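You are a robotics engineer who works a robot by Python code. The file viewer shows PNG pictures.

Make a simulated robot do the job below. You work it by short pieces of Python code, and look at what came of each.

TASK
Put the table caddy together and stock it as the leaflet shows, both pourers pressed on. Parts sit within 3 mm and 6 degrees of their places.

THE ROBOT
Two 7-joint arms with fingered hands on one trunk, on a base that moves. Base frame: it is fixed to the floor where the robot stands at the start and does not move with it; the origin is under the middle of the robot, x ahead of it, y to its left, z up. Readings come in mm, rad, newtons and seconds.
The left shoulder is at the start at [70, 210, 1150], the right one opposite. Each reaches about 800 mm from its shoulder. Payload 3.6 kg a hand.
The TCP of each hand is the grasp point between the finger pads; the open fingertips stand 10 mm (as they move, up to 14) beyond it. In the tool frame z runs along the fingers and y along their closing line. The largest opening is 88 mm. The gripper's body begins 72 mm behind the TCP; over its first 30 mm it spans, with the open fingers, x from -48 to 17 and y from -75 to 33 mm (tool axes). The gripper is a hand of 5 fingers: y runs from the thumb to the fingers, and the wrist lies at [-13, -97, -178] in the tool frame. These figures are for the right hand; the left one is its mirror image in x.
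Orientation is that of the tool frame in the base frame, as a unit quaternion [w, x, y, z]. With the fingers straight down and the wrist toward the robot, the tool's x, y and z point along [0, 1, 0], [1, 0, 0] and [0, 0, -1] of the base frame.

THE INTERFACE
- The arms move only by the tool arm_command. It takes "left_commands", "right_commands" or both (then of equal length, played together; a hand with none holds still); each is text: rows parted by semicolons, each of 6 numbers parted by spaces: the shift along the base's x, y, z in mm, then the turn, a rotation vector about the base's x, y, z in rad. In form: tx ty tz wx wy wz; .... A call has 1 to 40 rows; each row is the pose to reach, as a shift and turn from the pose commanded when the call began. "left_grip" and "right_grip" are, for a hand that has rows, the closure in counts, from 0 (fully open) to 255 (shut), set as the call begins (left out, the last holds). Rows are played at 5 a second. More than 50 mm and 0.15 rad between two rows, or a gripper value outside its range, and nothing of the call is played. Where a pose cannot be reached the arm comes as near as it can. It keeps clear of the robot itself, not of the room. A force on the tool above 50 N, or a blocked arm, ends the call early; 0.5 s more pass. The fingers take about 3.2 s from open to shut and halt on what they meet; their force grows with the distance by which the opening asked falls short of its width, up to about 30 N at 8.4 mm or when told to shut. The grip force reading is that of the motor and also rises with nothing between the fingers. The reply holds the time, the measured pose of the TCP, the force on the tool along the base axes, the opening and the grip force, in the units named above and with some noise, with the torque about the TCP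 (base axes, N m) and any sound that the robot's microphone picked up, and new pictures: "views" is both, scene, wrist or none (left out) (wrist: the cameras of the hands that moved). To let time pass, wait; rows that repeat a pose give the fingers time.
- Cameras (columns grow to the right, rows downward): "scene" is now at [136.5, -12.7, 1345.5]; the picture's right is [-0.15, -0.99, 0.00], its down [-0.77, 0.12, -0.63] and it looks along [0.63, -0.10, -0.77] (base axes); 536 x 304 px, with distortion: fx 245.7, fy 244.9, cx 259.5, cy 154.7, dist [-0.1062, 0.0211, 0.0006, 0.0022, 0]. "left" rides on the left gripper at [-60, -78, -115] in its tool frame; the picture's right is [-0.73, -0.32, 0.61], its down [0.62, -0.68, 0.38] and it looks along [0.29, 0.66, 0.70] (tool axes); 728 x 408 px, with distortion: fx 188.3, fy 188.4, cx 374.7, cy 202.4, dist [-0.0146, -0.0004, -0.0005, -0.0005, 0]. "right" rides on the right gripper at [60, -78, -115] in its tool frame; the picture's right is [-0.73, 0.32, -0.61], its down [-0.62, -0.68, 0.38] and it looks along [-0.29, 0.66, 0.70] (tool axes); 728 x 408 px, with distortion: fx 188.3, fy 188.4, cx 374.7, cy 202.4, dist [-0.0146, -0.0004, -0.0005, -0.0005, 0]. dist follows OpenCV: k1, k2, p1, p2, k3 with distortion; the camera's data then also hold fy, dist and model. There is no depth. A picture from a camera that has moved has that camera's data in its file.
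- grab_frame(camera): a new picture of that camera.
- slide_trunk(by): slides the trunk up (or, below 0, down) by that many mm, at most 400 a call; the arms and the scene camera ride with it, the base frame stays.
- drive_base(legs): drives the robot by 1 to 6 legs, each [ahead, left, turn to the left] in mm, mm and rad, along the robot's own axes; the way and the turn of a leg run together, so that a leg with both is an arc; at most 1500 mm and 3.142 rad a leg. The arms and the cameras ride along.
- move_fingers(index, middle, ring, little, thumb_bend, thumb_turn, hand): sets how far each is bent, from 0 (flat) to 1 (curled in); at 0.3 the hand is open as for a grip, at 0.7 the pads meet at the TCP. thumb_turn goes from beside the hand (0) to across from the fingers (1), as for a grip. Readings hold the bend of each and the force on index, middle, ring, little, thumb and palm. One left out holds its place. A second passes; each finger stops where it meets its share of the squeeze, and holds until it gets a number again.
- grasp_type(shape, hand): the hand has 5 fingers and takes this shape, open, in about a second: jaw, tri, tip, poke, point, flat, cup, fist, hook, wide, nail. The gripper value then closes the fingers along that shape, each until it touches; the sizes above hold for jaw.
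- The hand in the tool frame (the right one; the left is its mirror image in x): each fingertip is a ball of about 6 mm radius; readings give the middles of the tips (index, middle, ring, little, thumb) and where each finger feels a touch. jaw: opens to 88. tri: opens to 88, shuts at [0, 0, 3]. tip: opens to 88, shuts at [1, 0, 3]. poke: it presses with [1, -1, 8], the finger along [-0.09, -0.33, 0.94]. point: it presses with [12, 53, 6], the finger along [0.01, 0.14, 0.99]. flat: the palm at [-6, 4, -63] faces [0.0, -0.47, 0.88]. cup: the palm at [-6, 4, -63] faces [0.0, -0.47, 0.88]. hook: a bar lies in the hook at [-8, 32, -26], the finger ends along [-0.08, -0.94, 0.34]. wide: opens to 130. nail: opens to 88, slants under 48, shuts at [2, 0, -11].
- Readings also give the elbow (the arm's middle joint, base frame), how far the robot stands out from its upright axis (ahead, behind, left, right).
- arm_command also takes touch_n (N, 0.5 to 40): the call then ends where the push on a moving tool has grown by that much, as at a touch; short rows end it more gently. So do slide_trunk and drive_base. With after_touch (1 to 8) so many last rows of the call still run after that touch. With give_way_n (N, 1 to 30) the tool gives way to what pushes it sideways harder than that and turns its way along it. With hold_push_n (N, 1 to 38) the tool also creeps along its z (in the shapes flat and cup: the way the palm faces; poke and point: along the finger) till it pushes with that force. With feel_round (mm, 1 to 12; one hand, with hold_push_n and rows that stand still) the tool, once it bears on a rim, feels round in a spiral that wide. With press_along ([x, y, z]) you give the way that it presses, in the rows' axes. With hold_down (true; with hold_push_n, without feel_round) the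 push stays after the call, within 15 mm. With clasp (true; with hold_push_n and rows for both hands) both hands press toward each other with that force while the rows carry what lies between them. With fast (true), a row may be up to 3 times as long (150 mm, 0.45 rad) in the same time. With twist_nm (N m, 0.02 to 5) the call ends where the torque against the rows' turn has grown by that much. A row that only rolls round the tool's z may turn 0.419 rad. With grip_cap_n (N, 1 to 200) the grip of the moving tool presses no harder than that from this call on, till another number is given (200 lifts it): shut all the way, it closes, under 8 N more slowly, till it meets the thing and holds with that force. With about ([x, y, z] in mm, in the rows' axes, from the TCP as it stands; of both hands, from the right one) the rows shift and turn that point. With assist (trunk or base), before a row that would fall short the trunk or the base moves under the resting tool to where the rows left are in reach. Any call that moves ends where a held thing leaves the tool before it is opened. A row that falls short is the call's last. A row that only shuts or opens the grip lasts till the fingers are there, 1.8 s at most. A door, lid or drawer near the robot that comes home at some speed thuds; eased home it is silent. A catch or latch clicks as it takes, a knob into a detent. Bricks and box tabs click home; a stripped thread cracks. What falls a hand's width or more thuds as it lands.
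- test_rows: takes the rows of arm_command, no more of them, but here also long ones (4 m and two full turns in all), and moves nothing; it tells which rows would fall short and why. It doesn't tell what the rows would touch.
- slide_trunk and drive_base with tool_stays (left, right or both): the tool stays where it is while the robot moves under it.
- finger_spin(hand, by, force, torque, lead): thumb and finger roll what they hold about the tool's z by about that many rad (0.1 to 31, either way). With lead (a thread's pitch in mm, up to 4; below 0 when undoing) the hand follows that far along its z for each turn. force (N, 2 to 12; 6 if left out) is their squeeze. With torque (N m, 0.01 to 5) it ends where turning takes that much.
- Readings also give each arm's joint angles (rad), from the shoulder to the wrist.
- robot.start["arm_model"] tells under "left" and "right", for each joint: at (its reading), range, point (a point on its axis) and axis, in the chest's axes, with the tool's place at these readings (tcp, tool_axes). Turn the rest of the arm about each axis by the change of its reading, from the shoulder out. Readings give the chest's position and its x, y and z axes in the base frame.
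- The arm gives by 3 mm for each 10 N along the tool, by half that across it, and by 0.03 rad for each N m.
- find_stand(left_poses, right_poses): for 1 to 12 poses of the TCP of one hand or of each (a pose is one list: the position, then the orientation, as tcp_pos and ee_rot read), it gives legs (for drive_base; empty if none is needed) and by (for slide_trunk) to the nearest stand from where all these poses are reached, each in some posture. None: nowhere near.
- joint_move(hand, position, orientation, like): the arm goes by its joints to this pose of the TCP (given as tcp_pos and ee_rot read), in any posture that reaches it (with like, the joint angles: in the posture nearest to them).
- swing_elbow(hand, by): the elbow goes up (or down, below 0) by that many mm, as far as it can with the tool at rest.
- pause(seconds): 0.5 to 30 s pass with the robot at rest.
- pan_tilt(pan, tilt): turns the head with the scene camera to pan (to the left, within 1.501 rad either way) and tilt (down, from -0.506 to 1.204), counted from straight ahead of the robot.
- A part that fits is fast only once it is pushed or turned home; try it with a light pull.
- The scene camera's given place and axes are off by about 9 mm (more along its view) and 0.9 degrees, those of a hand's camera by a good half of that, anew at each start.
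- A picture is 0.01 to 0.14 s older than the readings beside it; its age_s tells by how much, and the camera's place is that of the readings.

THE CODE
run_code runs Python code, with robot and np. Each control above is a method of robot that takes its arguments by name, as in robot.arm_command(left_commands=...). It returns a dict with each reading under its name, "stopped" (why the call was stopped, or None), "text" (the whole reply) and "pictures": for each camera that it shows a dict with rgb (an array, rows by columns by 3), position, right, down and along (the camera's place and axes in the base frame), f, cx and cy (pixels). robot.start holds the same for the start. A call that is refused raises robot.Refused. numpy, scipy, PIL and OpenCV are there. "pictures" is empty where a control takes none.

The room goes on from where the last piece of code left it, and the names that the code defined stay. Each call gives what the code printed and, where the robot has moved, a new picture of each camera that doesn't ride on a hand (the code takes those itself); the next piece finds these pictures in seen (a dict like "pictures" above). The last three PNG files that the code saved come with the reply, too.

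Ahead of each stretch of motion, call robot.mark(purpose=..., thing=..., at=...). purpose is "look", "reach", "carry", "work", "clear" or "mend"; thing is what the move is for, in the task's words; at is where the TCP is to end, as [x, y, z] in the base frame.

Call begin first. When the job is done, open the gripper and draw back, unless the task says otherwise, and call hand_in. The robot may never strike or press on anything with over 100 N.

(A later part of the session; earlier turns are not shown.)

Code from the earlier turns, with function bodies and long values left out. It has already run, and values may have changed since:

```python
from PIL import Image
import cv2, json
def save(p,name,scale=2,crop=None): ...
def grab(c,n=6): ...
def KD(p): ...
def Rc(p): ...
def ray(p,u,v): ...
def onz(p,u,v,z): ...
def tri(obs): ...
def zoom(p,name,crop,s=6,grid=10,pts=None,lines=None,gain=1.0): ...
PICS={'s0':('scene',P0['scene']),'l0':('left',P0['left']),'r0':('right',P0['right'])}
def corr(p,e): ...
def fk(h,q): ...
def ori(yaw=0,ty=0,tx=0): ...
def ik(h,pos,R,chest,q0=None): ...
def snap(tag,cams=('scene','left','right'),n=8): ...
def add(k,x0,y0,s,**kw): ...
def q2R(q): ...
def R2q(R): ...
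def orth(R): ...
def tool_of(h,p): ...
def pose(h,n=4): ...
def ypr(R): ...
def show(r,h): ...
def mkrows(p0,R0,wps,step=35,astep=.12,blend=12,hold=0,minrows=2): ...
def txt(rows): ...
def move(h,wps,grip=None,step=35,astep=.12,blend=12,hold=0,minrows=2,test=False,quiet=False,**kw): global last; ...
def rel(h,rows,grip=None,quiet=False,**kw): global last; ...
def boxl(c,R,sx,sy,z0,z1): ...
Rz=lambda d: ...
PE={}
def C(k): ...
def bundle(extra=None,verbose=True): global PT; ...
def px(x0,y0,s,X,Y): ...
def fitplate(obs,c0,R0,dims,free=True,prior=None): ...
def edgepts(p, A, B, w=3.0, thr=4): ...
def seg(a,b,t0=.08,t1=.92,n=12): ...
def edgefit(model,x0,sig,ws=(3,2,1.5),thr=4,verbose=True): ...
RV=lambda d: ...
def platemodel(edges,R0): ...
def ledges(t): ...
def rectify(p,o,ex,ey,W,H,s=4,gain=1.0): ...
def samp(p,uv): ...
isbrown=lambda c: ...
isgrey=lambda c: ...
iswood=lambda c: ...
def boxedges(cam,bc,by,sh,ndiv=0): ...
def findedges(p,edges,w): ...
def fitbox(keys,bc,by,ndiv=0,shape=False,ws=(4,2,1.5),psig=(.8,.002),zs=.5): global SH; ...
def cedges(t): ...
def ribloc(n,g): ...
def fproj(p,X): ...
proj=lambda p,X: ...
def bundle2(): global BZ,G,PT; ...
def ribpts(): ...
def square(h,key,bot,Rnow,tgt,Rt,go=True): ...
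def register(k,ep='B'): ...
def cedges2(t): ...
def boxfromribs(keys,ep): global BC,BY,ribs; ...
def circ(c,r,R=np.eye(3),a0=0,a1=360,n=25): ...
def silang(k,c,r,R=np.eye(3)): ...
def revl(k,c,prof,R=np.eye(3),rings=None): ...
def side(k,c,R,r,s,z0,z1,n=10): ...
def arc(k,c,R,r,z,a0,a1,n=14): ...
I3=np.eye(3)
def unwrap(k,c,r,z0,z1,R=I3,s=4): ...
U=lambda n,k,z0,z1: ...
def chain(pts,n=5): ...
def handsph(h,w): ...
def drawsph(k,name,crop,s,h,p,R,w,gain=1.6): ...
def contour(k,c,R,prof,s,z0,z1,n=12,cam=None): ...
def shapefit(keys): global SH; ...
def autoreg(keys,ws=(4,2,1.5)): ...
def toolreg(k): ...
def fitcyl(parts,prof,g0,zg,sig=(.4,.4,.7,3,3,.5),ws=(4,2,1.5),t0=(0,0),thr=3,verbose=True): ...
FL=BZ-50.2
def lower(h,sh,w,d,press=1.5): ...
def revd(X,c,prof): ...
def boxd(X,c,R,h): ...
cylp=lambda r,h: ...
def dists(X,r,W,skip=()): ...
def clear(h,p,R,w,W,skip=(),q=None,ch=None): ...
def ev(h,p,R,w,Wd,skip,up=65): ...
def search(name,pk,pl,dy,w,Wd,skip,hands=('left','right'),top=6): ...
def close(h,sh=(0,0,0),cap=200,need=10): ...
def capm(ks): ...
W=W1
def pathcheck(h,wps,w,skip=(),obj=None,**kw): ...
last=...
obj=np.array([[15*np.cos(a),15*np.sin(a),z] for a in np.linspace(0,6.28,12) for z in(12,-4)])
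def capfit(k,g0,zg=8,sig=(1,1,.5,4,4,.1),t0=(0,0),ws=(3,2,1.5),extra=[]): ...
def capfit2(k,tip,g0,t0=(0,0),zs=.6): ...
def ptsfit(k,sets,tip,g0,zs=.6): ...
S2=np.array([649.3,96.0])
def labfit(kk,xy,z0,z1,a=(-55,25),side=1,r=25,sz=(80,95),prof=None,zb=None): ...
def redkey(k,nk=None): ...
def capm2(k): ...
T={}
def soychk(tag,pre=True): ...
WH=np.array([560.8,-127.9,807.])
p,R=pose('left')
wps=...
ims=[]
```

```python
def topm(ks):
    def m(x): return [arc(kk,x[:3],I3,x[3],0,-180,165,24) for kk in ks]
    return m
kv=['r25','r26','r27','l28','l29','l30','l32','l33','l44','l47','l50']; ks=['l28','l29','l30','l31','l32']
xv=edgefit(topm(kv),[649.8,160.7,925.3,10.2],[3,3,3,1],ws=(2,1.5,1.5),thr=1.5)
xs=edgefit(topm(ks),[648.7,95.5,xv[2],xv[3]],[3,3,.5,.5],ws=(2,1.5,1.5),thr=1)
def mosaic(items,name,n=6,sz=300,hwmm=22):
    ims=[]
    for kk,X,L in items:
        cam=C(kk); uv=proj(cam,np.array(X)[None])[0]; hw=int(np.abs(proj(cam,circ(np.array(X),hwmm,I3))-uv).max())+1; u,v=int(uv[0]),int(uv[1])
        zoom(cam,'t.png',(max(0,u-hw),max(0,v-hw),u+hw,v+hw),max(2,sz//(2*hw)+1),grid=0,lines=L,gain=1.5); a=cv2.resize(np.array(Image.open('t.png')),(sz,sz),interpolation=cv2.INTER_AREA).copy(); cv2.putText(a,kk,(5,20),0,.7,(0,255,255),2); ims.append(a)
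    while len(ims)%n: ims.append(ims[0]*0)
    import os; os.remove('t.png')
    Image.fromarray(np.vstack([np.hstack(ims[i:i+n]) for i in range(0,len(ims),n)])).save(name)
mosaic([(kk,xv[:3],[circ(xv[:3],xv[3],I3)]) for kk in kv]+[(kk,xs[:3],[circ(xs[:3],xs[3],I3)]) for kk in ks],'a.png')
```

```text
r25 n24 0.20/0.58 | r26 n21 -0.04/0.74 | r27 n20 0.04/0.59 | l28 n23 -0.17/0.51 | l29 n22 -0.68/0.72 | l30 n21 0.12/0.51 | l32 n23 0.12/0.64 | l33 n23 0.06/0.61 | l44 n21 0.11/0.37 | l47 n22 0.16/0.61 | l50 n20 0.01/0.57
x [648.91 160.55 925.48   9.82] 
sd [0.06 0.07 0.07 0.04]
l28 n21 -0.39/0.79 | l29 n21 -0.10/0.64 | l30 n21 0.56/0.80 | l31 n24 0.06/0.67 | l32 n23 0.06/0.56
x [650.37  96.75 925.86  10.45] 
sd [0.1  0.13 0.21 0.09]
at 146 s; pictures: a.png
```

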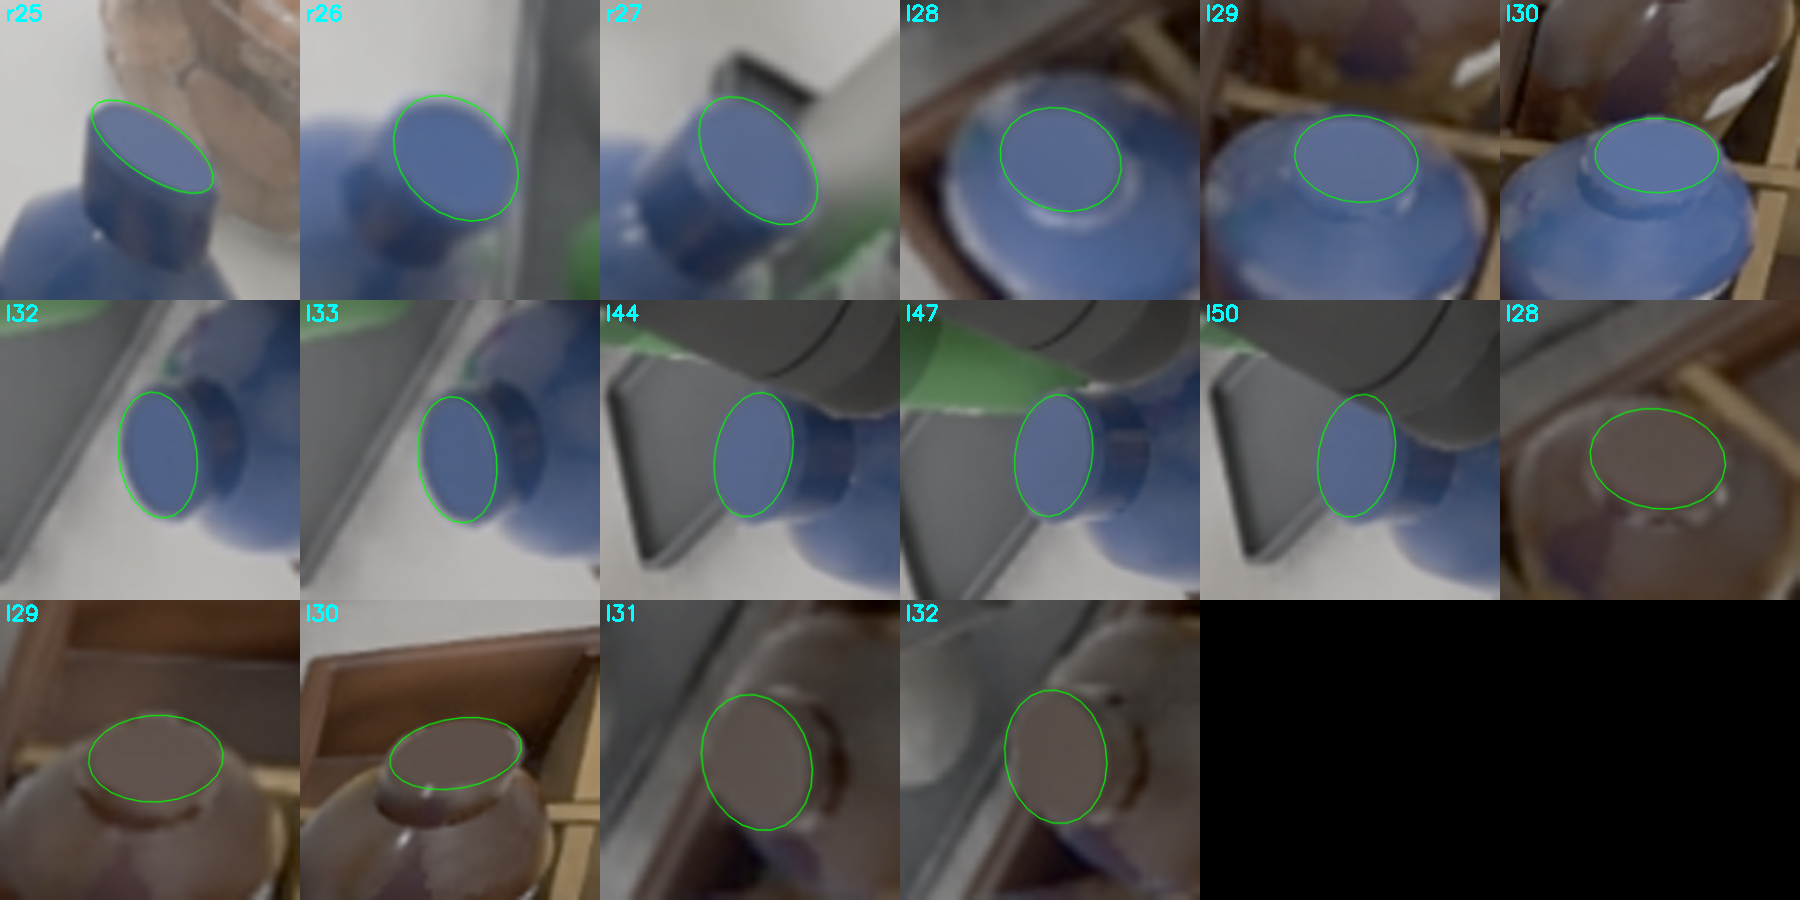

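```python
VIN=np.array([648.9,160.55]); NZ=925.5; WH=np.array([561.0,-126.3,808.])
W['soy']=(np.array([648,96.3,FL]),W['soy'][1]); W['blue']=(np.array([*VIN,FL]),[(25.5,0),(25.5,76),(24.5,84),(22.5,93),(18,101),(11,106),(11,120)])
p,R=pose('left')
wps=[(p+[-3,2,56],ori(-15)),([578,116,972],ori(-18)),([547,35,910],ori(-27)),([552,-90,878],ori(-38)),([WH[0],WH[1],856],ori(-42))]
rows=pathcheck('left',wps,46,step=38,blend=14)
robot.mark(purpose='reach',thing='white pourer',at=[561,-126,820])
move('left',wps,step=38,blend=14)
snap('51',('scene','left')); autoreg(['s51'])
k='l51'; x=edgefit(capm([k]),[*WH,15.05,16.2],[4,4,1.5,.1,.3])
p,R=tool_of('left',PICS[k][1]); print(p,ypr(R),R.T@(x[:3]-p))
PC2=[(15,0),(15,16.1),(5.0,21.5),(3.0,35)]
zoom(C(k),'a.png',(335,200,450,290),9,grid=10,lines=revl(k,x[:3],PC2))
zoom(C('s51'),'b.png',(105,95,305,235),6,gain=1.3,grid=0)
```

```text
652,98,936 soy:4 m0.37 | 649,99,965 soy:13 m0.34 | 626,105,976 soy:16 m0.25 | 591,111,972 soy:16 m0.12 | 571,97,958 soy:27 m0.05 | 560,69,936 steel:22 m0.04 | 550,41,915 steel:21 m0.05 | 548,8,903 steel:28 m0.10 | 549,-27,893 steel:30 m0.17 | 550,-63,884 box:38 m0.25 | 554,-97,872 box:58 m0.35 | 558,-117,861 steel:73 m0.37 | 561,-126,856 steel:68 m0.38
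every row is in reach
t 148.9 stopped: None
   tcp_pos [560.8, -128.9, 855.5]
   wrist_force [-0.4, -0.2, -0.4]
   torque [-0.02, 0.01, -0.01]
   grip_width 46.7
   finger_force 0.0
   finger forces [0.0, 0.0, 0.1, 0.0, 0.1, 0.0]
   fingertips [[-7.9, 28.8, 4.9], [7.0, 28.7, 2.8], [20.9, -5.5, -46.2], [31.4, -7.1, -51.7], [0.2, -30.5, 2.2]]
   joint angles [1.386, 0.328, -1.796, 2.051, 0.665, -1.117, 1.232]
   ypr [ -0.2   -0.16 -41.95] chest [162.2, -51.4, 1152.8]
  >> left joints allow a turn about the tool's z of: [0.698, -1.571]
s51 n [0, 24, 14, 1, 0, 0, 7, 0, 3, 5, 6] rms 0.31 [ 0.2 -0.1 -0.3] [ 0.01 -0.03 -0.02]
l51 n14 -0.01/0.09 | l51 n13 -0.00/0.18 | l51 n8 -0.05/0.07 | l51 n8 -0.03/0.06
x [ 560.93 -126.75  810.48   15.12   16.25] 
sd [0.8  0.09 1.34 0.12 0.25]
[ 560.85565372 -128.81391221  856.88151461] [ -0.25  -0.03 -41.76] [ 1.79100961 -1.34062696 46.39836872]
at 149 s; pictures: scene, a.png, b.png
```

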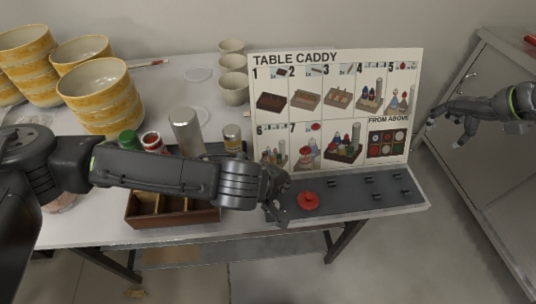

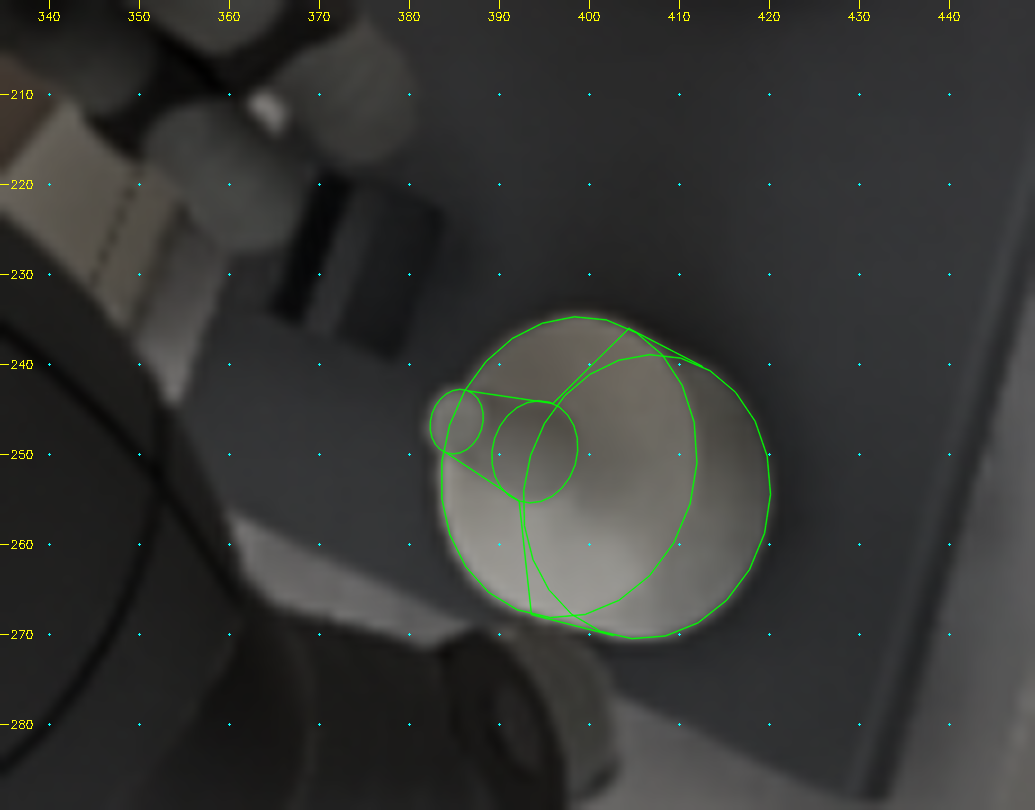

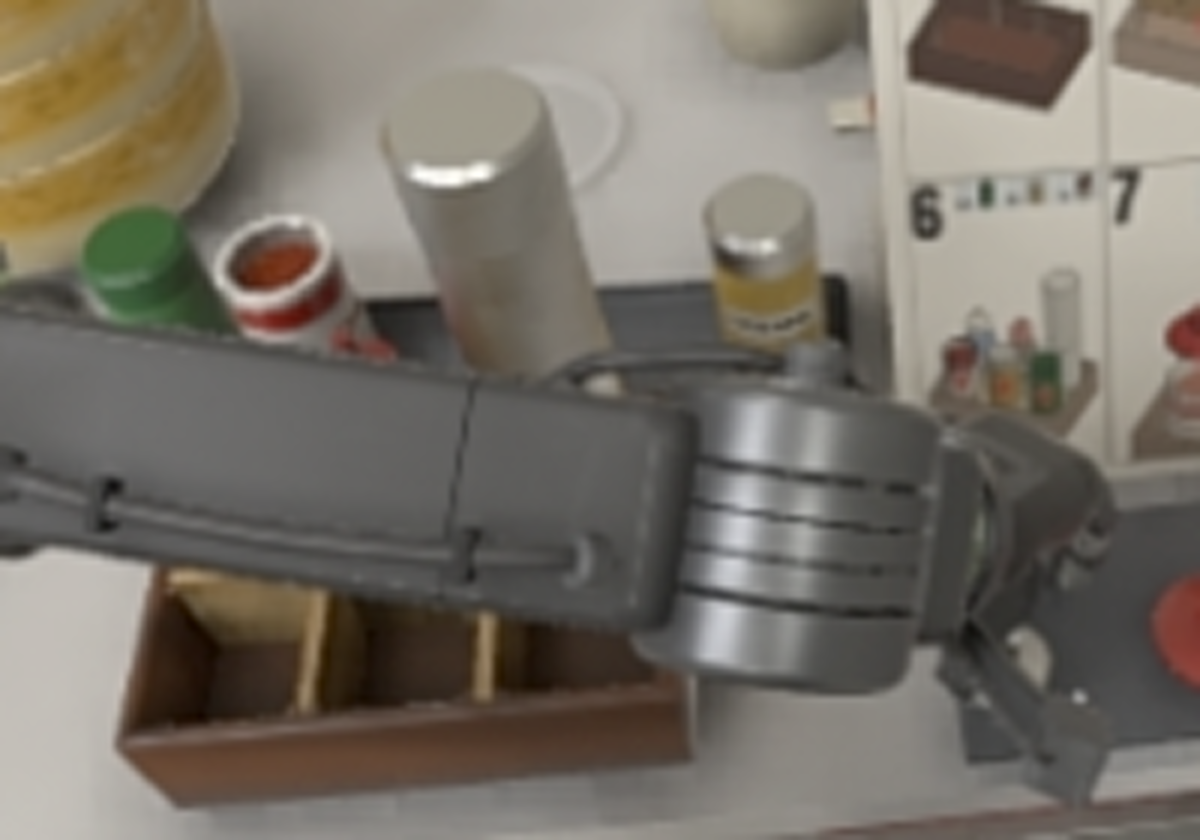

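```python
sh=R@[1.8,-.6,35.0]
rel('left',[sh*[.6,.6,.17],sh*[1,1,.45],sh*[1,1,.72],sh*[1,1,.91],sh],quiet=True)
snap('52',('left',)); k='l52'; p,R=tool_of('left',PICS[k][1])
x=edgefit(capm([k]),[*(p+R@[0,-.7,11.4]),15.1,16.2],[3,3,2,.05,.2]); d=R.T@(x[:3]-p); print(p,d,last['left_wrist_force'])
close('left',R@np.clip(d-[0,-.7,11.0],-2,2),cap=22,need=10)
snap('53',('left',)); k='l53'; p,R=tool_of('left',PICS[k][1])
def capfit(k,g0,zg=8,sig=(1.5,1.5,1.5,4,4,.02),t0=(0,0),ws=(3,2,1.5),extra=[]):
    parts=[(k,'arc',15.1,0,-12,80),(k,'arc',15.1,16.2,-10,70),(k,'arc',15.1,16.2,90,145),(k,'arc',15.1,16.2,218,255),(k,'arc',3.1,35.3,100,260)]+extra
    return fitcyl(parts,PC2,g0,zg,sig=sig,t0=t0,ws=ws,thr=2)
for k in('l52','l53'):
    p,R=toolreg(k); c,Rp=capfit(k,p+R@[0,-.7,3]); print('>>',k,c.round(1),(R.T@(c-p)).round(2),np.degrees(R.T@Rp[:,2])[:2].round(1))
zoom(C(k),'a.png',(335,200,450,290),9,grid=10,lines=revl(k,c,PC2,Rp),gain=1.3)
```

```text
l52 n14 -0.01/0.10 | l52 n10 0.00/0.38 | l52 n8 -0.03/0.24 | l52 n8 0.06/0.05
x [ 561.21 -125.68  810.04   15.1    16.2 ] 
sd [0.44 0.08 0.61 0.05 0.17]
[ 561.84389664 -125.14617963  821.15865621] [-0.7900284  -0.11541982 11.11715858] [-0.3, 1.0, 1.0]
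t 152.1 stopped: None
   tcp_pos [561.6, -128.1, 820.7]
   wrist_force [0.2, -0.1, -0.9]
   torque [0.02, 0.02, 0.0]
   grip_width 23.1
   finger_force 16.8
   finger forces [7.6, 7.1, 0.0, 0.0, 13.7, 0.0]
   fingertips [[-6.9, 18.0, 4.2], [6.8, 17.1, 3.5], [20.8, -6.4, -48.9], [30.6, -7.4, -53.4], [0.1, -17.7, 2.0]]
   joint angles [1.307, 0.326, -1.833, 1.998, 0.569, -1.075, 1.234]
   ypr [ -0.24  -0.27 -41.95] chest [162.2, -51.2, 1152.8]
  >> left_mean force: [-0.18, 0.32, 0.44]
  >> left_touch: [[-4.9, 15.5, 3.8], [5.7, 14.0, 2.8], -, -, [0.1, -14.2, 1.7]]
  >> left joints allow a turn about the tool's z of: [0.698, -1.745]
l52 n14 -0.01/0.09 | l52 n13 0.13/0.65 | l52 n14 -0.01/0.15 | l52 n14 -0.02/0.04 | l52 n14 0.09/0.16
x [ 561.41 -125.75  817.84   -0.03   -0.37   -0.  ] 
sd [0.29 0.08 0.33 0.35 0.38 0.02]
>> l52 [ 561.5 -125.8  809.8] [-0.68  0.12 11.32] [-0.4 -0.3]
l53 n14 -0.02/0.05 | l53 n12 0.03/0.57 | l53 n14 0.05/0.20 | l53 n14 -0.01/0.08 | l53 n14 0.02/0.14
x [ 560.47 -126.36  816.31    2.07    0.66    0.  ] 
sd [0.29 0.09 0.33 0.33 0.39 0.02]
>> l53 [ 560.4 -126.1  808.3] [ 0.11 -0.6  10.37] [-1.3  1.9]
at 152 s; pictures: scene, a.png
```

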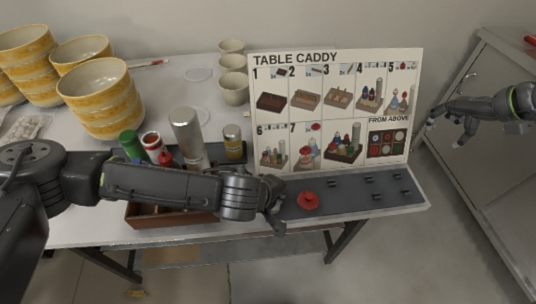

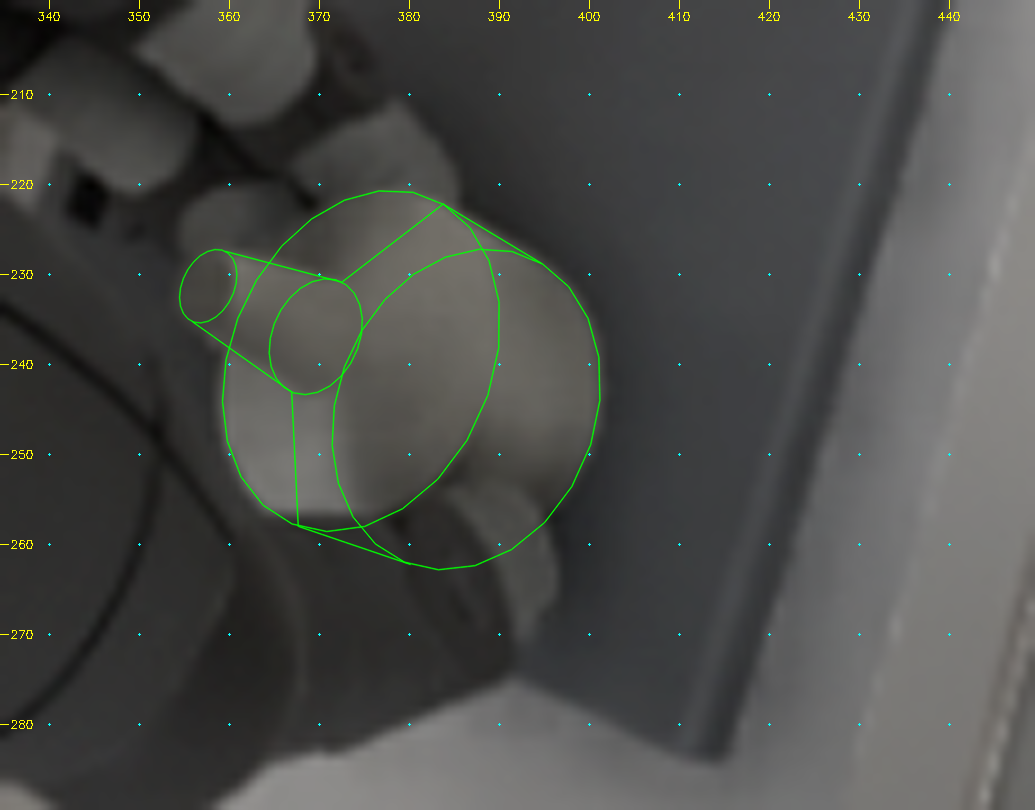

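```python
p,R=pose('left'); Rt=ori(-28,0,0); tg=np.array([*VIN,NZ+16])-Rt@[-.4,-1.2,10]
wps=[(p+[0,0,36],ori(-42)),([551,-50,892],ori(-35)),([549,25,905],ori(-28)),([578,135,945],ori(-28)),([622,162,956],Rt),(tg,Rt)]
rows=pathcheck('left',wps,22,obj=obj,step=38,blend=16)
robot.mark(purpose='carry',thing='white pourer',at=tg.round(0).tolist())
move('left',wps,step=38,blend=16)
snap('54',('scene','left')); autoreg(['l54','s54'])
k='l54'; p,R=toolreg(k); print(p,ypr(R))
c,Rp=capfit(k,p+R@[0,-.7,2.4]); print('>>',k,c.round(1),(R.T@(c-p)).round(2),np.degrees(R.T@Rp[:,2])[:2].round(1))
zoom(C(k),'a.png',(335,200,450,290),9,grid=10,lines=revl(k,c,PC2,Rp,rings=[0,1,3])+[circ([*VIN,FL+106],10,I3),circ([*VIN,FL+76],25.5,I3)],gain=1.4)
zoom(C(k),'b.png',(335,200,450,290),9,grid=10,gain=1.4)
```

```text
560,-126,831 leaf:65 m0.37 | 559,-117,855 steel:68 m0.37 | 555,-88,873 box:68 m0.34 | 552,-56,887 obj-box:43 m0.24 | 550,-21,896 obj-box:29 m0.16 | 549,13,903 steel:26 m0.09 | 555,47,913 steel:27 m0.07 | 563,80,925 steel:27 m0.07 | 572,113,937 soy:29 m0.09 | 589,140,947 soy:29 m0.16 | 618,157,953 obj-blue:17 m0.27 | 640,160,952 obj-blue:15 m0.36 | 650,160,951 obj-blue:14 m0.40
every row is in reach
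t 155.6 stopped: None
   tcp_pos [651.3, 158.4, 954.0]
   wrist_force [0.0, 0.2, -0.4]
   torque [0.02, -0.03, -0.01]
   grip_width 19.8
   finger_force 22.4
   finger forces [10.6, 9.9, 0.0, 0.0, 20.4, 0.0]
   fingertips [[-7.8, 16.0, 3.3], [7.5, 15.5, 3.2], [20.1, -3.9, -55.2], [30.5, -4.6, -59.0], [1.3, -17.8, 2.6]]
   joint angles [1.648, 1.173, -1.731, 2.121, 1.201, -0.909, 0.586]
   ypr [  0.31   0.08 -28.25] chest [162.2, -49.5, 1153.1]
  >> left_touch: [[-5.1, 14.2, 3.3], [6.9, 13.8, 2.8], -, -, [0.2, -14.1, 2.0]]
  >> left joints allow a turn about the tool's z of: [1.92, -2.094]
l54 n [0, 24, 24, 18, 0, 0, 0, 0, 28, 13, 14] rms 0.44 [1.3 1.5 0.5] [ 0.05  0.11 -0.11]
s54 n [2, 24, 17, 1, 0, 0, 7, 0, 25, 8, 15] rms 0.42 [0.1 0.4 0. ] [-0.03 -0.02  0.  ]
[650.7537749  158.37979489 950.30913119] [  0.06  -0.06 -28.19]
l54 n14 0.02/0.13 | l54 n13 0.05/0.33 | l54 n12 0.10/0.26 | l54 n14 -0.00/0.12 | l54 n13 0.06/0.46
x [649.83 159.3  948.23   1.91   1.09  -0.  ] 
sd [0.29 0.09 0.33 0.35 0.44 0.02]
>> l54 [649.7 159.6 940.2] [ 0.53 -1.52 10.07] [-1.1  1.9]
at 156 s; pictures: scene, a.png, b.png
```

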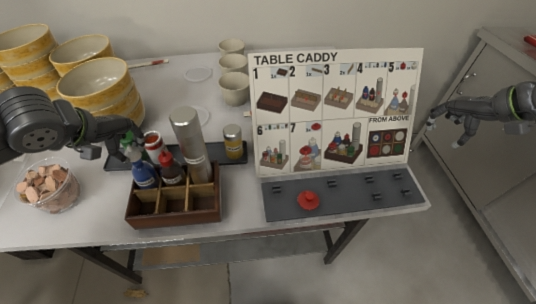

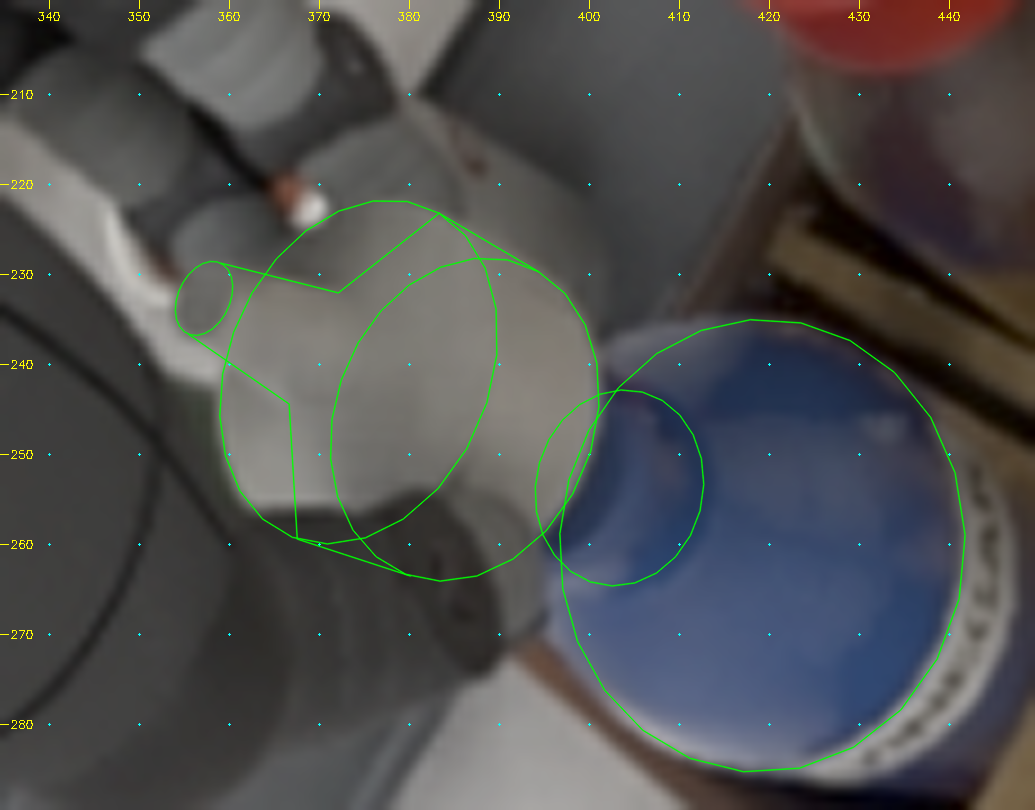

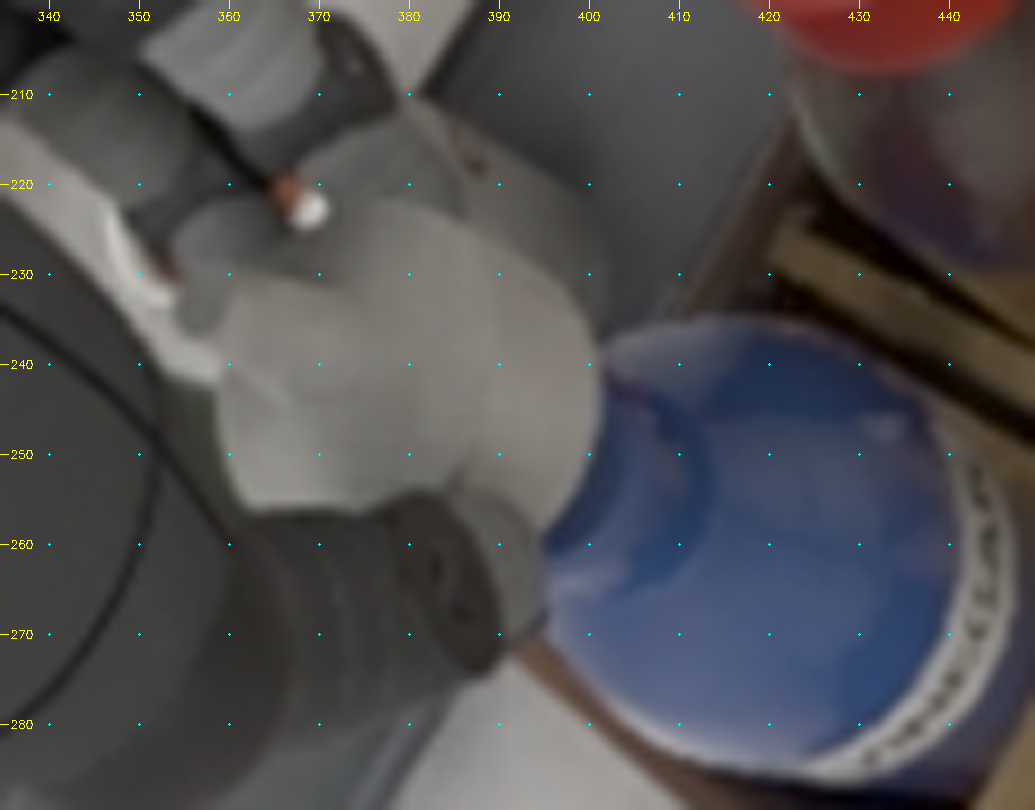

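```python
xn=edgefit(lambda x:[arc(k,x[:3],I3,x[3],0,-75,60,16)],[*VIN,NZ,9.8],[2,2,.02,.1],ws=(1.5,1.5),thr=1)
xb=edgefit(lambda x:[arc(k,x[:3],I3,x[3],0,-70,70,16)],[*VIN,FL+106,10.5],[2,2,.02,1],ws=(1.5,1.5),thr=1)
cb,_=fitcyl([(k,'side',70,90)],[(25.5,0),(25.5,76),(25,84),(23,93)],[*VIN,FL],0,sig=(.1,2,.02,.02,.02,1),ws=(2,1.5),thr=1)
kr=redkey(k)
xr=edgefit(lambda x:[arc(kr,x[:3],I3,14.86,0,-80,80),arc(kr,x[:3],I3,14.86,16.25,90,130,8),arc(kr,x[:3],I3,14.86,16.25,230,270,8)]+capm2('l50')([*x,14.86,16.25]),[648,96.3,914.7],[3,3,3],ws=(3,2,1.5),thr=2)
Image.fromarray(np.vstack([unwrap(kk,[*VIN,FL],25.5,50,84,s=5) for kk in('l54','s54','l47')])[:,300:1200]).save('b.png')
save(PICS[k][1],'a.png',2)
```

```text
l54 n14 -0.04/0.41
x [649.64 161.09 925.5    9.74] 
sd [0.2  0.23 0.02 0.12]
l54 n16 -0.00/0.18
x [648.16 160.57 911.46  10.45] 
sd [0.44 0.2  0.02 0.36]
l54 n10 -0.12/0.44 | l54 n8 0.06/0.20
x [648.87 160.65 805.45  -0.    -0.    -0.28] 
sd [0.11 0.13 0.02 0.02 0.02 0.12]
l54R n14 -0.35/0.39 | l54R n8 -0.39/0.09 | l54R n8 -0.83/0.04 | l50R n14 -0.10/0.21 | l50R n10 -0.13/0.08 | l50R n10 0.15/0.10
x [648.25  96.43 914.28] 
sd [0.18 0.07 0.24]
at 156 s; pictures: b.png, a.png
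```

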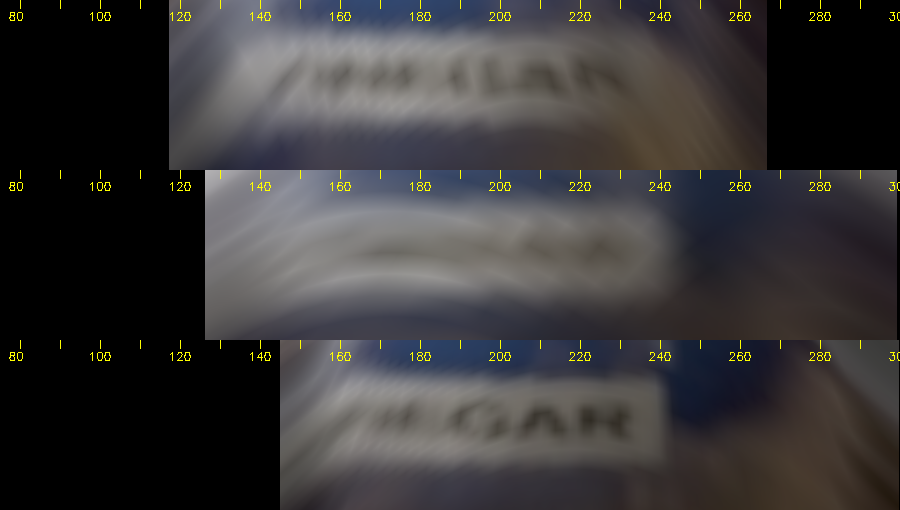

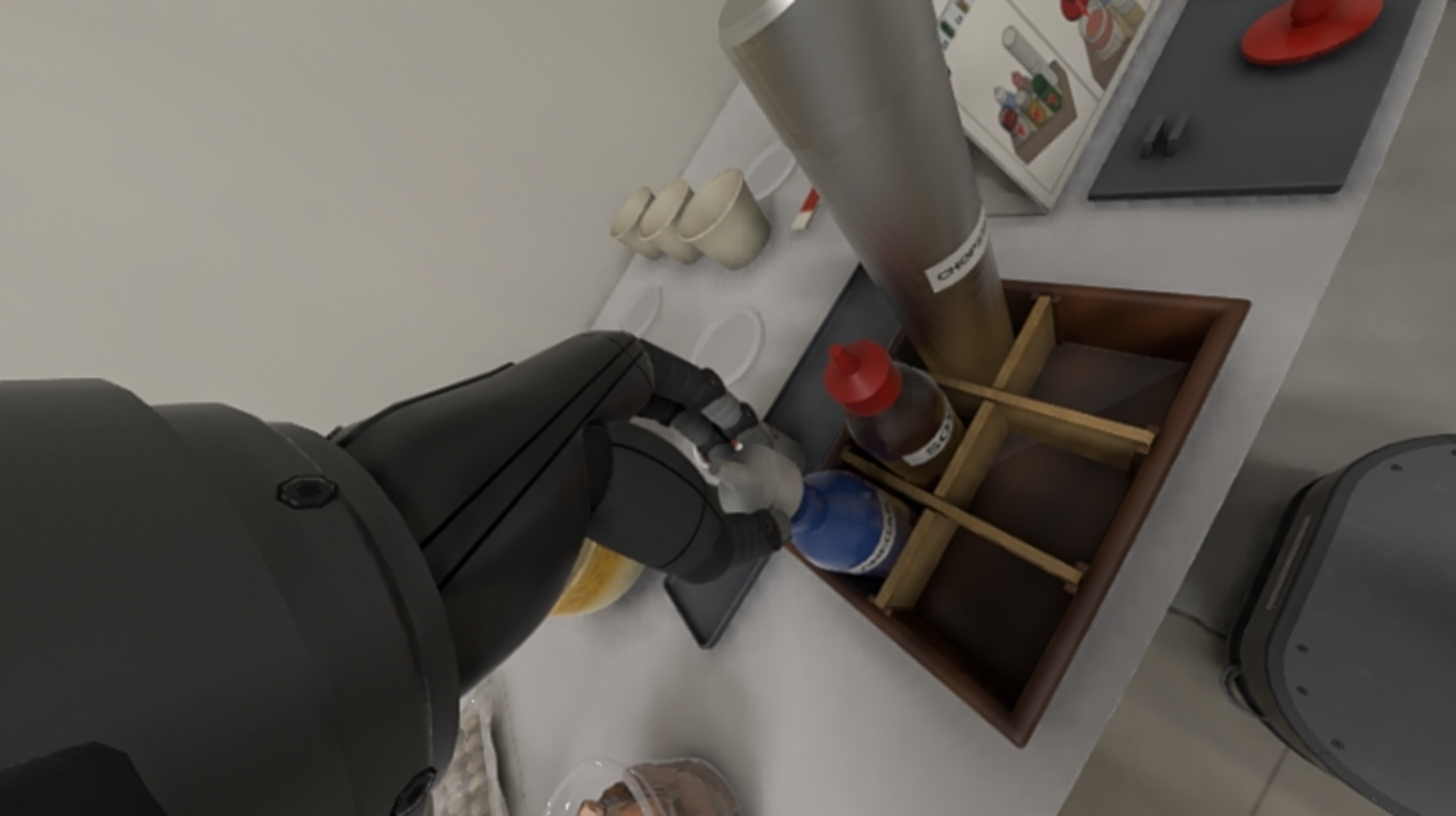

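```python
w=np.radians([-1.6,-.7,0]); bot=R@[0,0,10]; sh=np.array([0.1,1.2,0])-np.cross(w,bot); print(sh)
robot.mark(purpose='carry',thing='white pourer',at=[651,160,923])
r=rel('left',[[*(sh*.7-[0,0,4]),*(w*.7)]]+[[*(sh-[0,0,z]),*w] for z in(8.5,12,14.5,17,20,23,26,28.5)],touch_n=6)
snap('55',('scene','left')); autoreg(['l55','s55'])
k='l55'; p,R=toolreg(k); print(p,ypr(R))
c,Rp=capfit(k,p+R@[0,-1,2.0]); print('>>',k,c.round(1),(R.T@(c-p)).round(2),np.degrees(R.T@Rp[:,2])[:2].round(1))
zoom(C(k),'a.png',(335,200,450,290),9,gain=1.4,grid=10)
```

```text
[-0.02217291  1.47925236 -0.00005184]
t 157.8 stopped: None
   tcp_pos [651.2, 159.7, 926.5]
   wrist_force [-1.3, -0.5, 4.6]
   torque [-0.04, 0.0, -0.05]
   grip_width 20.2
   finger_force 21.9
   finger forces [11.1, 10.2, 0.1, 0.0, 21.4, 0.0]
   fingertips [[-7.8, 16.0, 3.3], [8.0, 15.7, 1.4], [20.1, -3.9, -55.2], [30.5, -4.6, -59.0], [0.3, -18.6, 2.1]]
   joint angles [1.576, 1.187, -1.749, 2.107, 1.138, -0.822, 0.595]
   ypr [ -0.92  -1.32 -28.24] chest [161.7, -52.1, 1152.4]
  >> left_touch: [[-6.0, 14.4, 3.5], [6.4, 13.3, 3.5], -, -, [0.4, -14.4, 1.9]]
  >> left joints allow a turn about the tool's z of: [2.094, -2.443]
  >> heard: snap
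l55 n [0, 24, 21, 18, 0, 0, 0, 0, 28, 14, 15] rms 0.5 [0.9 0.7 1.2] [ 0.11  0.38 -0.14]
s55 n [2, 24, 17, 1, 0, 0, 7, 0, 25, 8, 15] rms 0.43 [0.1 0.4 0. ] [-0.03 -0.02  0.  ]
[650.55536281 160.87329689 923.74271814] [ -1.32  -1.19 -28.19]
l55 n14 0.04/0.08 | l55 n12 -0.18/0.20 | l55 n13 0.06/0.19 | l55 n14 0.06/0.17 | l55 n13 -0.04/0.54
x [649.34 161.57 922.22  -0.47   1.02   0.  ] 
sd [0.31 0.08 0.35 0.36 0.43 0.02]
>> l55 [649.2 161.5 914.2] [ 0.13 -1.69  9.49] [-0.4  1.9]
at 158 s; pictures: scene, a.png
```

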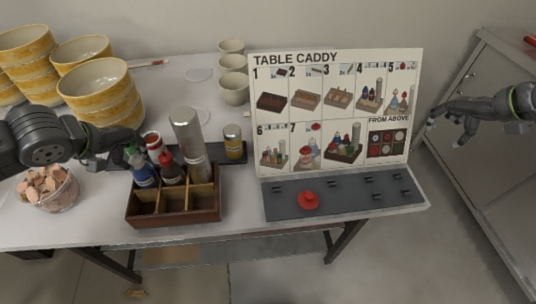

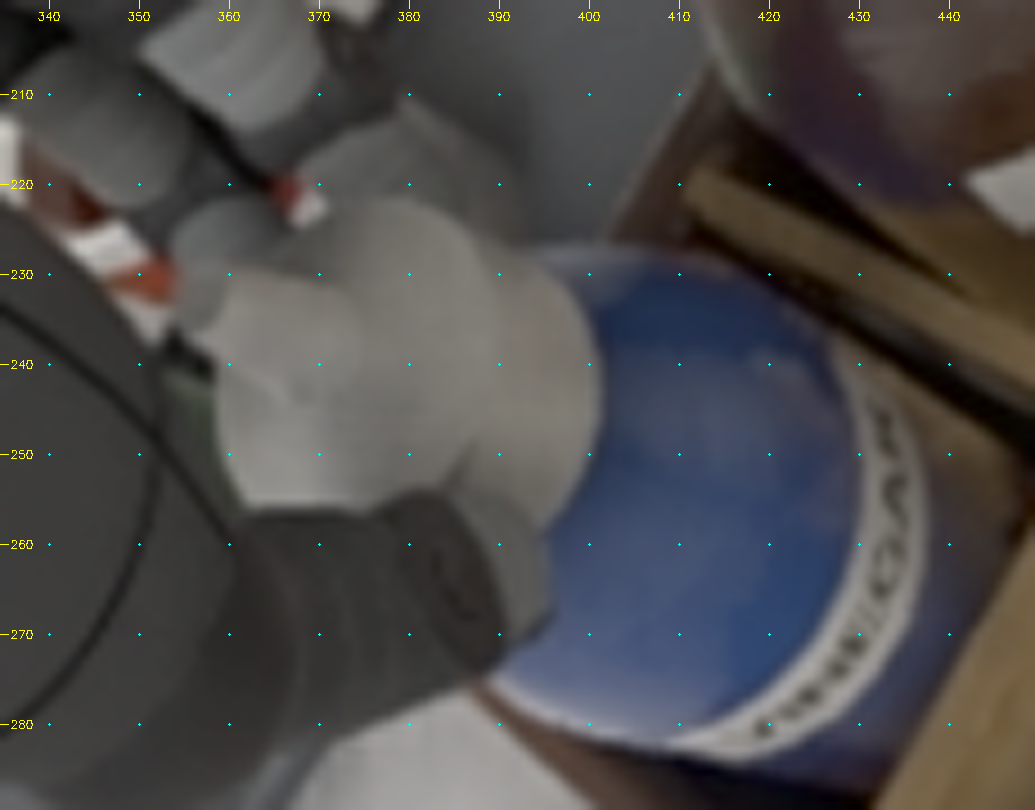

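```python
robot.mark(purpose='work',thing='white pourer',at=[651,161,924])
r=rel('left',[[0,0,-3.5],[0,0,-6.5]],quiet=True); print(r['left_wrist_force'],r['left_tcp_pos'],[l for l in r['text'].split('\n') if 'heard' in l])
r=rel('left',[[0,0,5],[0,0,10.2],[0,0,10.2],[0,0,10.2]])
PBV=[(25.3,0),(25.3,76),(24.8,84),(22.8,93),(18,101),(10.5,106),(10.5,120)]
def vinchk(tag):
    snap(tag,('scene','left')); k='l'+tag; autoreg([k,'s'+tag]); p,R=toolreg(k)
    c,Rp=capfit(k,[*(p+R@[0,-1.5,0])[:2],922.3],sig=(2,2,.5,4,4,.02),ws=(4,2,1.5))
    cb,_=fitcyl([(k,'side',70,90),(k,'arc',25.6,74.5,-45,40),(k,'arc',25.6,58.5,-45,40)],PBV,[*c[:2],FL],0,sig=(2,2,.02,.02,.02,.02),ws=(2,1.5),thr=1,verbose=False)
    print('tcp',p.round(1),ypr(R),'cap',c.round(1),'body',cb.round(1))
    Image.fromarray(np.vstack([unwrap(kk,cb,25.6,50,84,s=5) for kk in(k,'s'+tag)])[:,300:1200]).save('b.png')
for k in('l54','l55'):
    print(fitcyl([(k,'side',70,90),(k,'arc',25.6,74.5,-45,40),(k,'arc',25.6,58.5,-45,40)],PBV,[*VIN,FL],0,sig=(2,2,.02,.02,.02,.02),ws=(2,1.5),thr=1,verbose=False)[0])
vinchk('56')
ims=[unwrap(kk,[*VIN,FL],25.6,50,84,s=5) for kk in('r25','r26','r27','l32','l47','l54')]+[unwrap('l54',[648.25,96.4,FL],25.6,52,86,s=5),unwrap('l50',[648.25,96.4,FL],25.6,52,86,s=5)]
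Image.fromarray(np.vstack(ims)[:,300:1200]).save('a.png')
```

```text
[0.7, 1.2, 16.4] [649.2, 158.7, 925.1] []
t 159.6 stopped: None
   tcp_pos [650.6, 160.0, 927.5]
   wrist_force [0.6, 0.5, -2.3]
   torque [-0.04, 0.01, 0.01]
   grip_width 19.9
   finger_force 21.7
   finger forces [13.0, 10.8, 0.0, 0.1, 20.9, 0.0]
   fingertips [[-6.7, 17.2, 3.3], [6.5, 16.4, 3.2], [20.1, -3.9, -55.2], [30.5, -4.6, -59.0], [0.3, -18.6, 2.1]]
   joint angles [1.574, 1.189, -1.742, 2.108, 1.143, -0.831, 0.593]
   ypr [ -1.12  -1.2  -28.24] chest [162.6, -50.1, 1152.7]
  >> left_mean force: [0.11, 0.04, -1.68]
  >> left_touch: [[-4.5, 13.9, 3.3], [5.1, 13.2, 3.9], -, -, [0.7, -14.9, 2.0]]
  >> left joints allow a turn about the tool's z of: [2.094, -2.269]
[649.75266499 160.93928638 805.45578255]
[650.2576005  161.34384099 805.45537651]
l56 n [0, 24, 22, 18, 0, 0, 0, 0, 28, 13, 16] rms 0.5 [0.6 1.3 0.5] [ 0.09  0.32 -0.15]
s56 n [2, 24, 17, 1, 0, 0, 7, 0, 28, 8, 15] rms 0.42 [0.1 0.4 0.1] [-0.04 -0.02 -0.01]
l56 n14 -0.02/0.10 | l56 n13 -0.07/0.21 | l56 n13 -0.02/0.17 | l56 n14 -0.03/0.19 | l56 n14 0.02/0.45
x [649.85 161.6  922.65  -1.15   0.69   0.  ] 
sd [0.28 0.08 0.31 0.33 0.4  0.02]
tcp [650.9 161.1 925.1] [ -1.34  -1.07 -28.16] cap [649.8 161.4 914.6] body [650.4 161.2 805.5]
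at 160 s; pictures: scene, b.png, a.png
```

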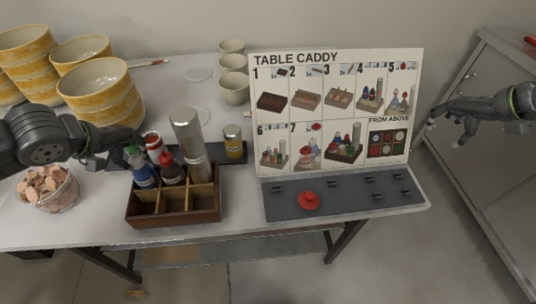

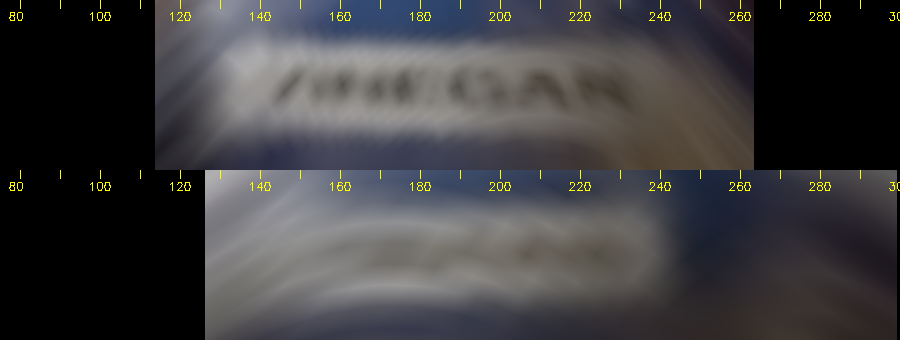

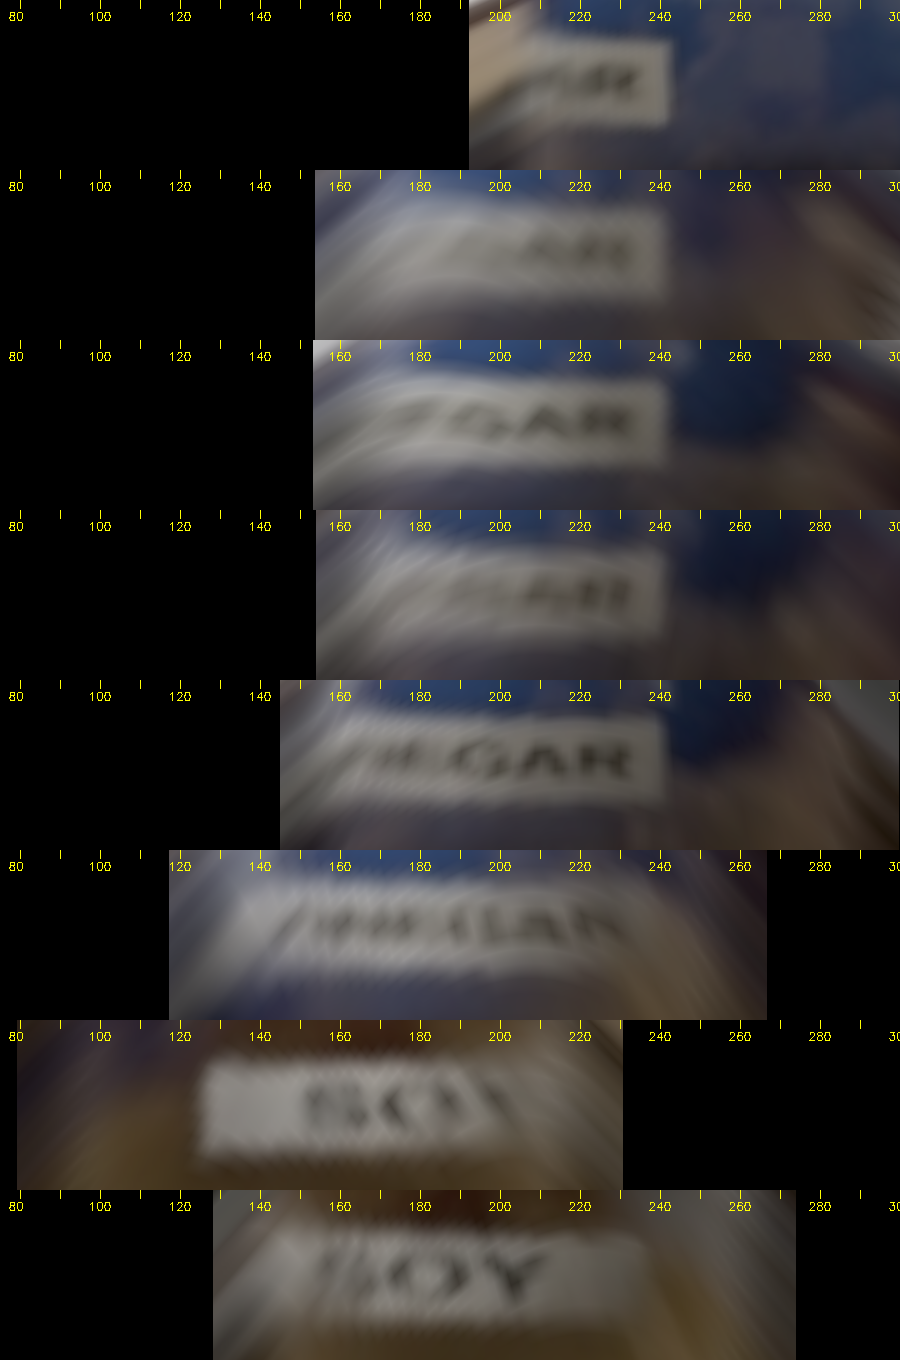

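```python
robot.mark(purpose='carry',thing='vinegar bottle with white pourer',at=[652,159,924])
w=np.radians([0.5,-.3,-7.2])
r=rel('left',[[1.0*t,-1.8*t,z,*(w*t)] for t,z in((.4,0),(.8,0),(1,-.6),(1,-2.8))])
vinchk('57')
```

```text
t 160.9 stopped: None
   tcp_pos [651.2, 156.2, 927.3]
   wrist_force [0.6, -0.2, 0.8]
   torque [-0.01, -0.02, 0.03]
   grip_width 19.9
   finger_force 21.7
   finger forces [12.8, 10.9, 0.0, 0.0, 20.9, 0.0]
   fingertips [[-6.0, 16.6, 2.9], [6.5, 16.4, 3.2], [20.1, -3.9, -55.2], [30.5, -4.6, -59.0], [0.3, -18.6, 2.1]]
   joint angles [1.592, 1.183, -1.772, 2.072, 1.248, -0.77, 0.403]
   ypr [ -0.58  -1.37 -35.12] chest [162.0, -50.5, 1153.8]
  >> left_touch: [[-6.1, 13.4, 3.0], [4.4, 12.8, 4.5], -, -, [-0.3, -15.6, 1.9]]
  >> left joints allow a turn about the tool's z of: [1.92, -2.443]
l57 n [0, 24, 23, 17, 0, 0, 0, 0, 28, 14, 15] rms 0.46 [0.7 1.4 1.3] [ 0.16  0.12 -0.2 ]
s57 n [1, 24, 18, 1, 0, 0, 7, 0, 29, 10, 13] rms 0.4 [0.1 0.4 0.1] [-0.04 -0.02 -0.01]
l57 n14 -0.01/0.07 | l57 n14 -0.02/0.49 | l57 n14 0.13/0.31 | l57 n14 0.11/0.44 | l57 n13 -0.31/0.78
x [649.86 159.29 922.42   0.49   0.81  -0.  ] 
sd [0.28 0.08 0.31 0.47 0.48 0.02]
tcp [651.5 158.7 924.2] [ -0.75  -1.42 -35.13] cap [649.7 159.4 914.4] body [651.  159.  805.5]
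at 161 s; pictures: scene, b.png
```

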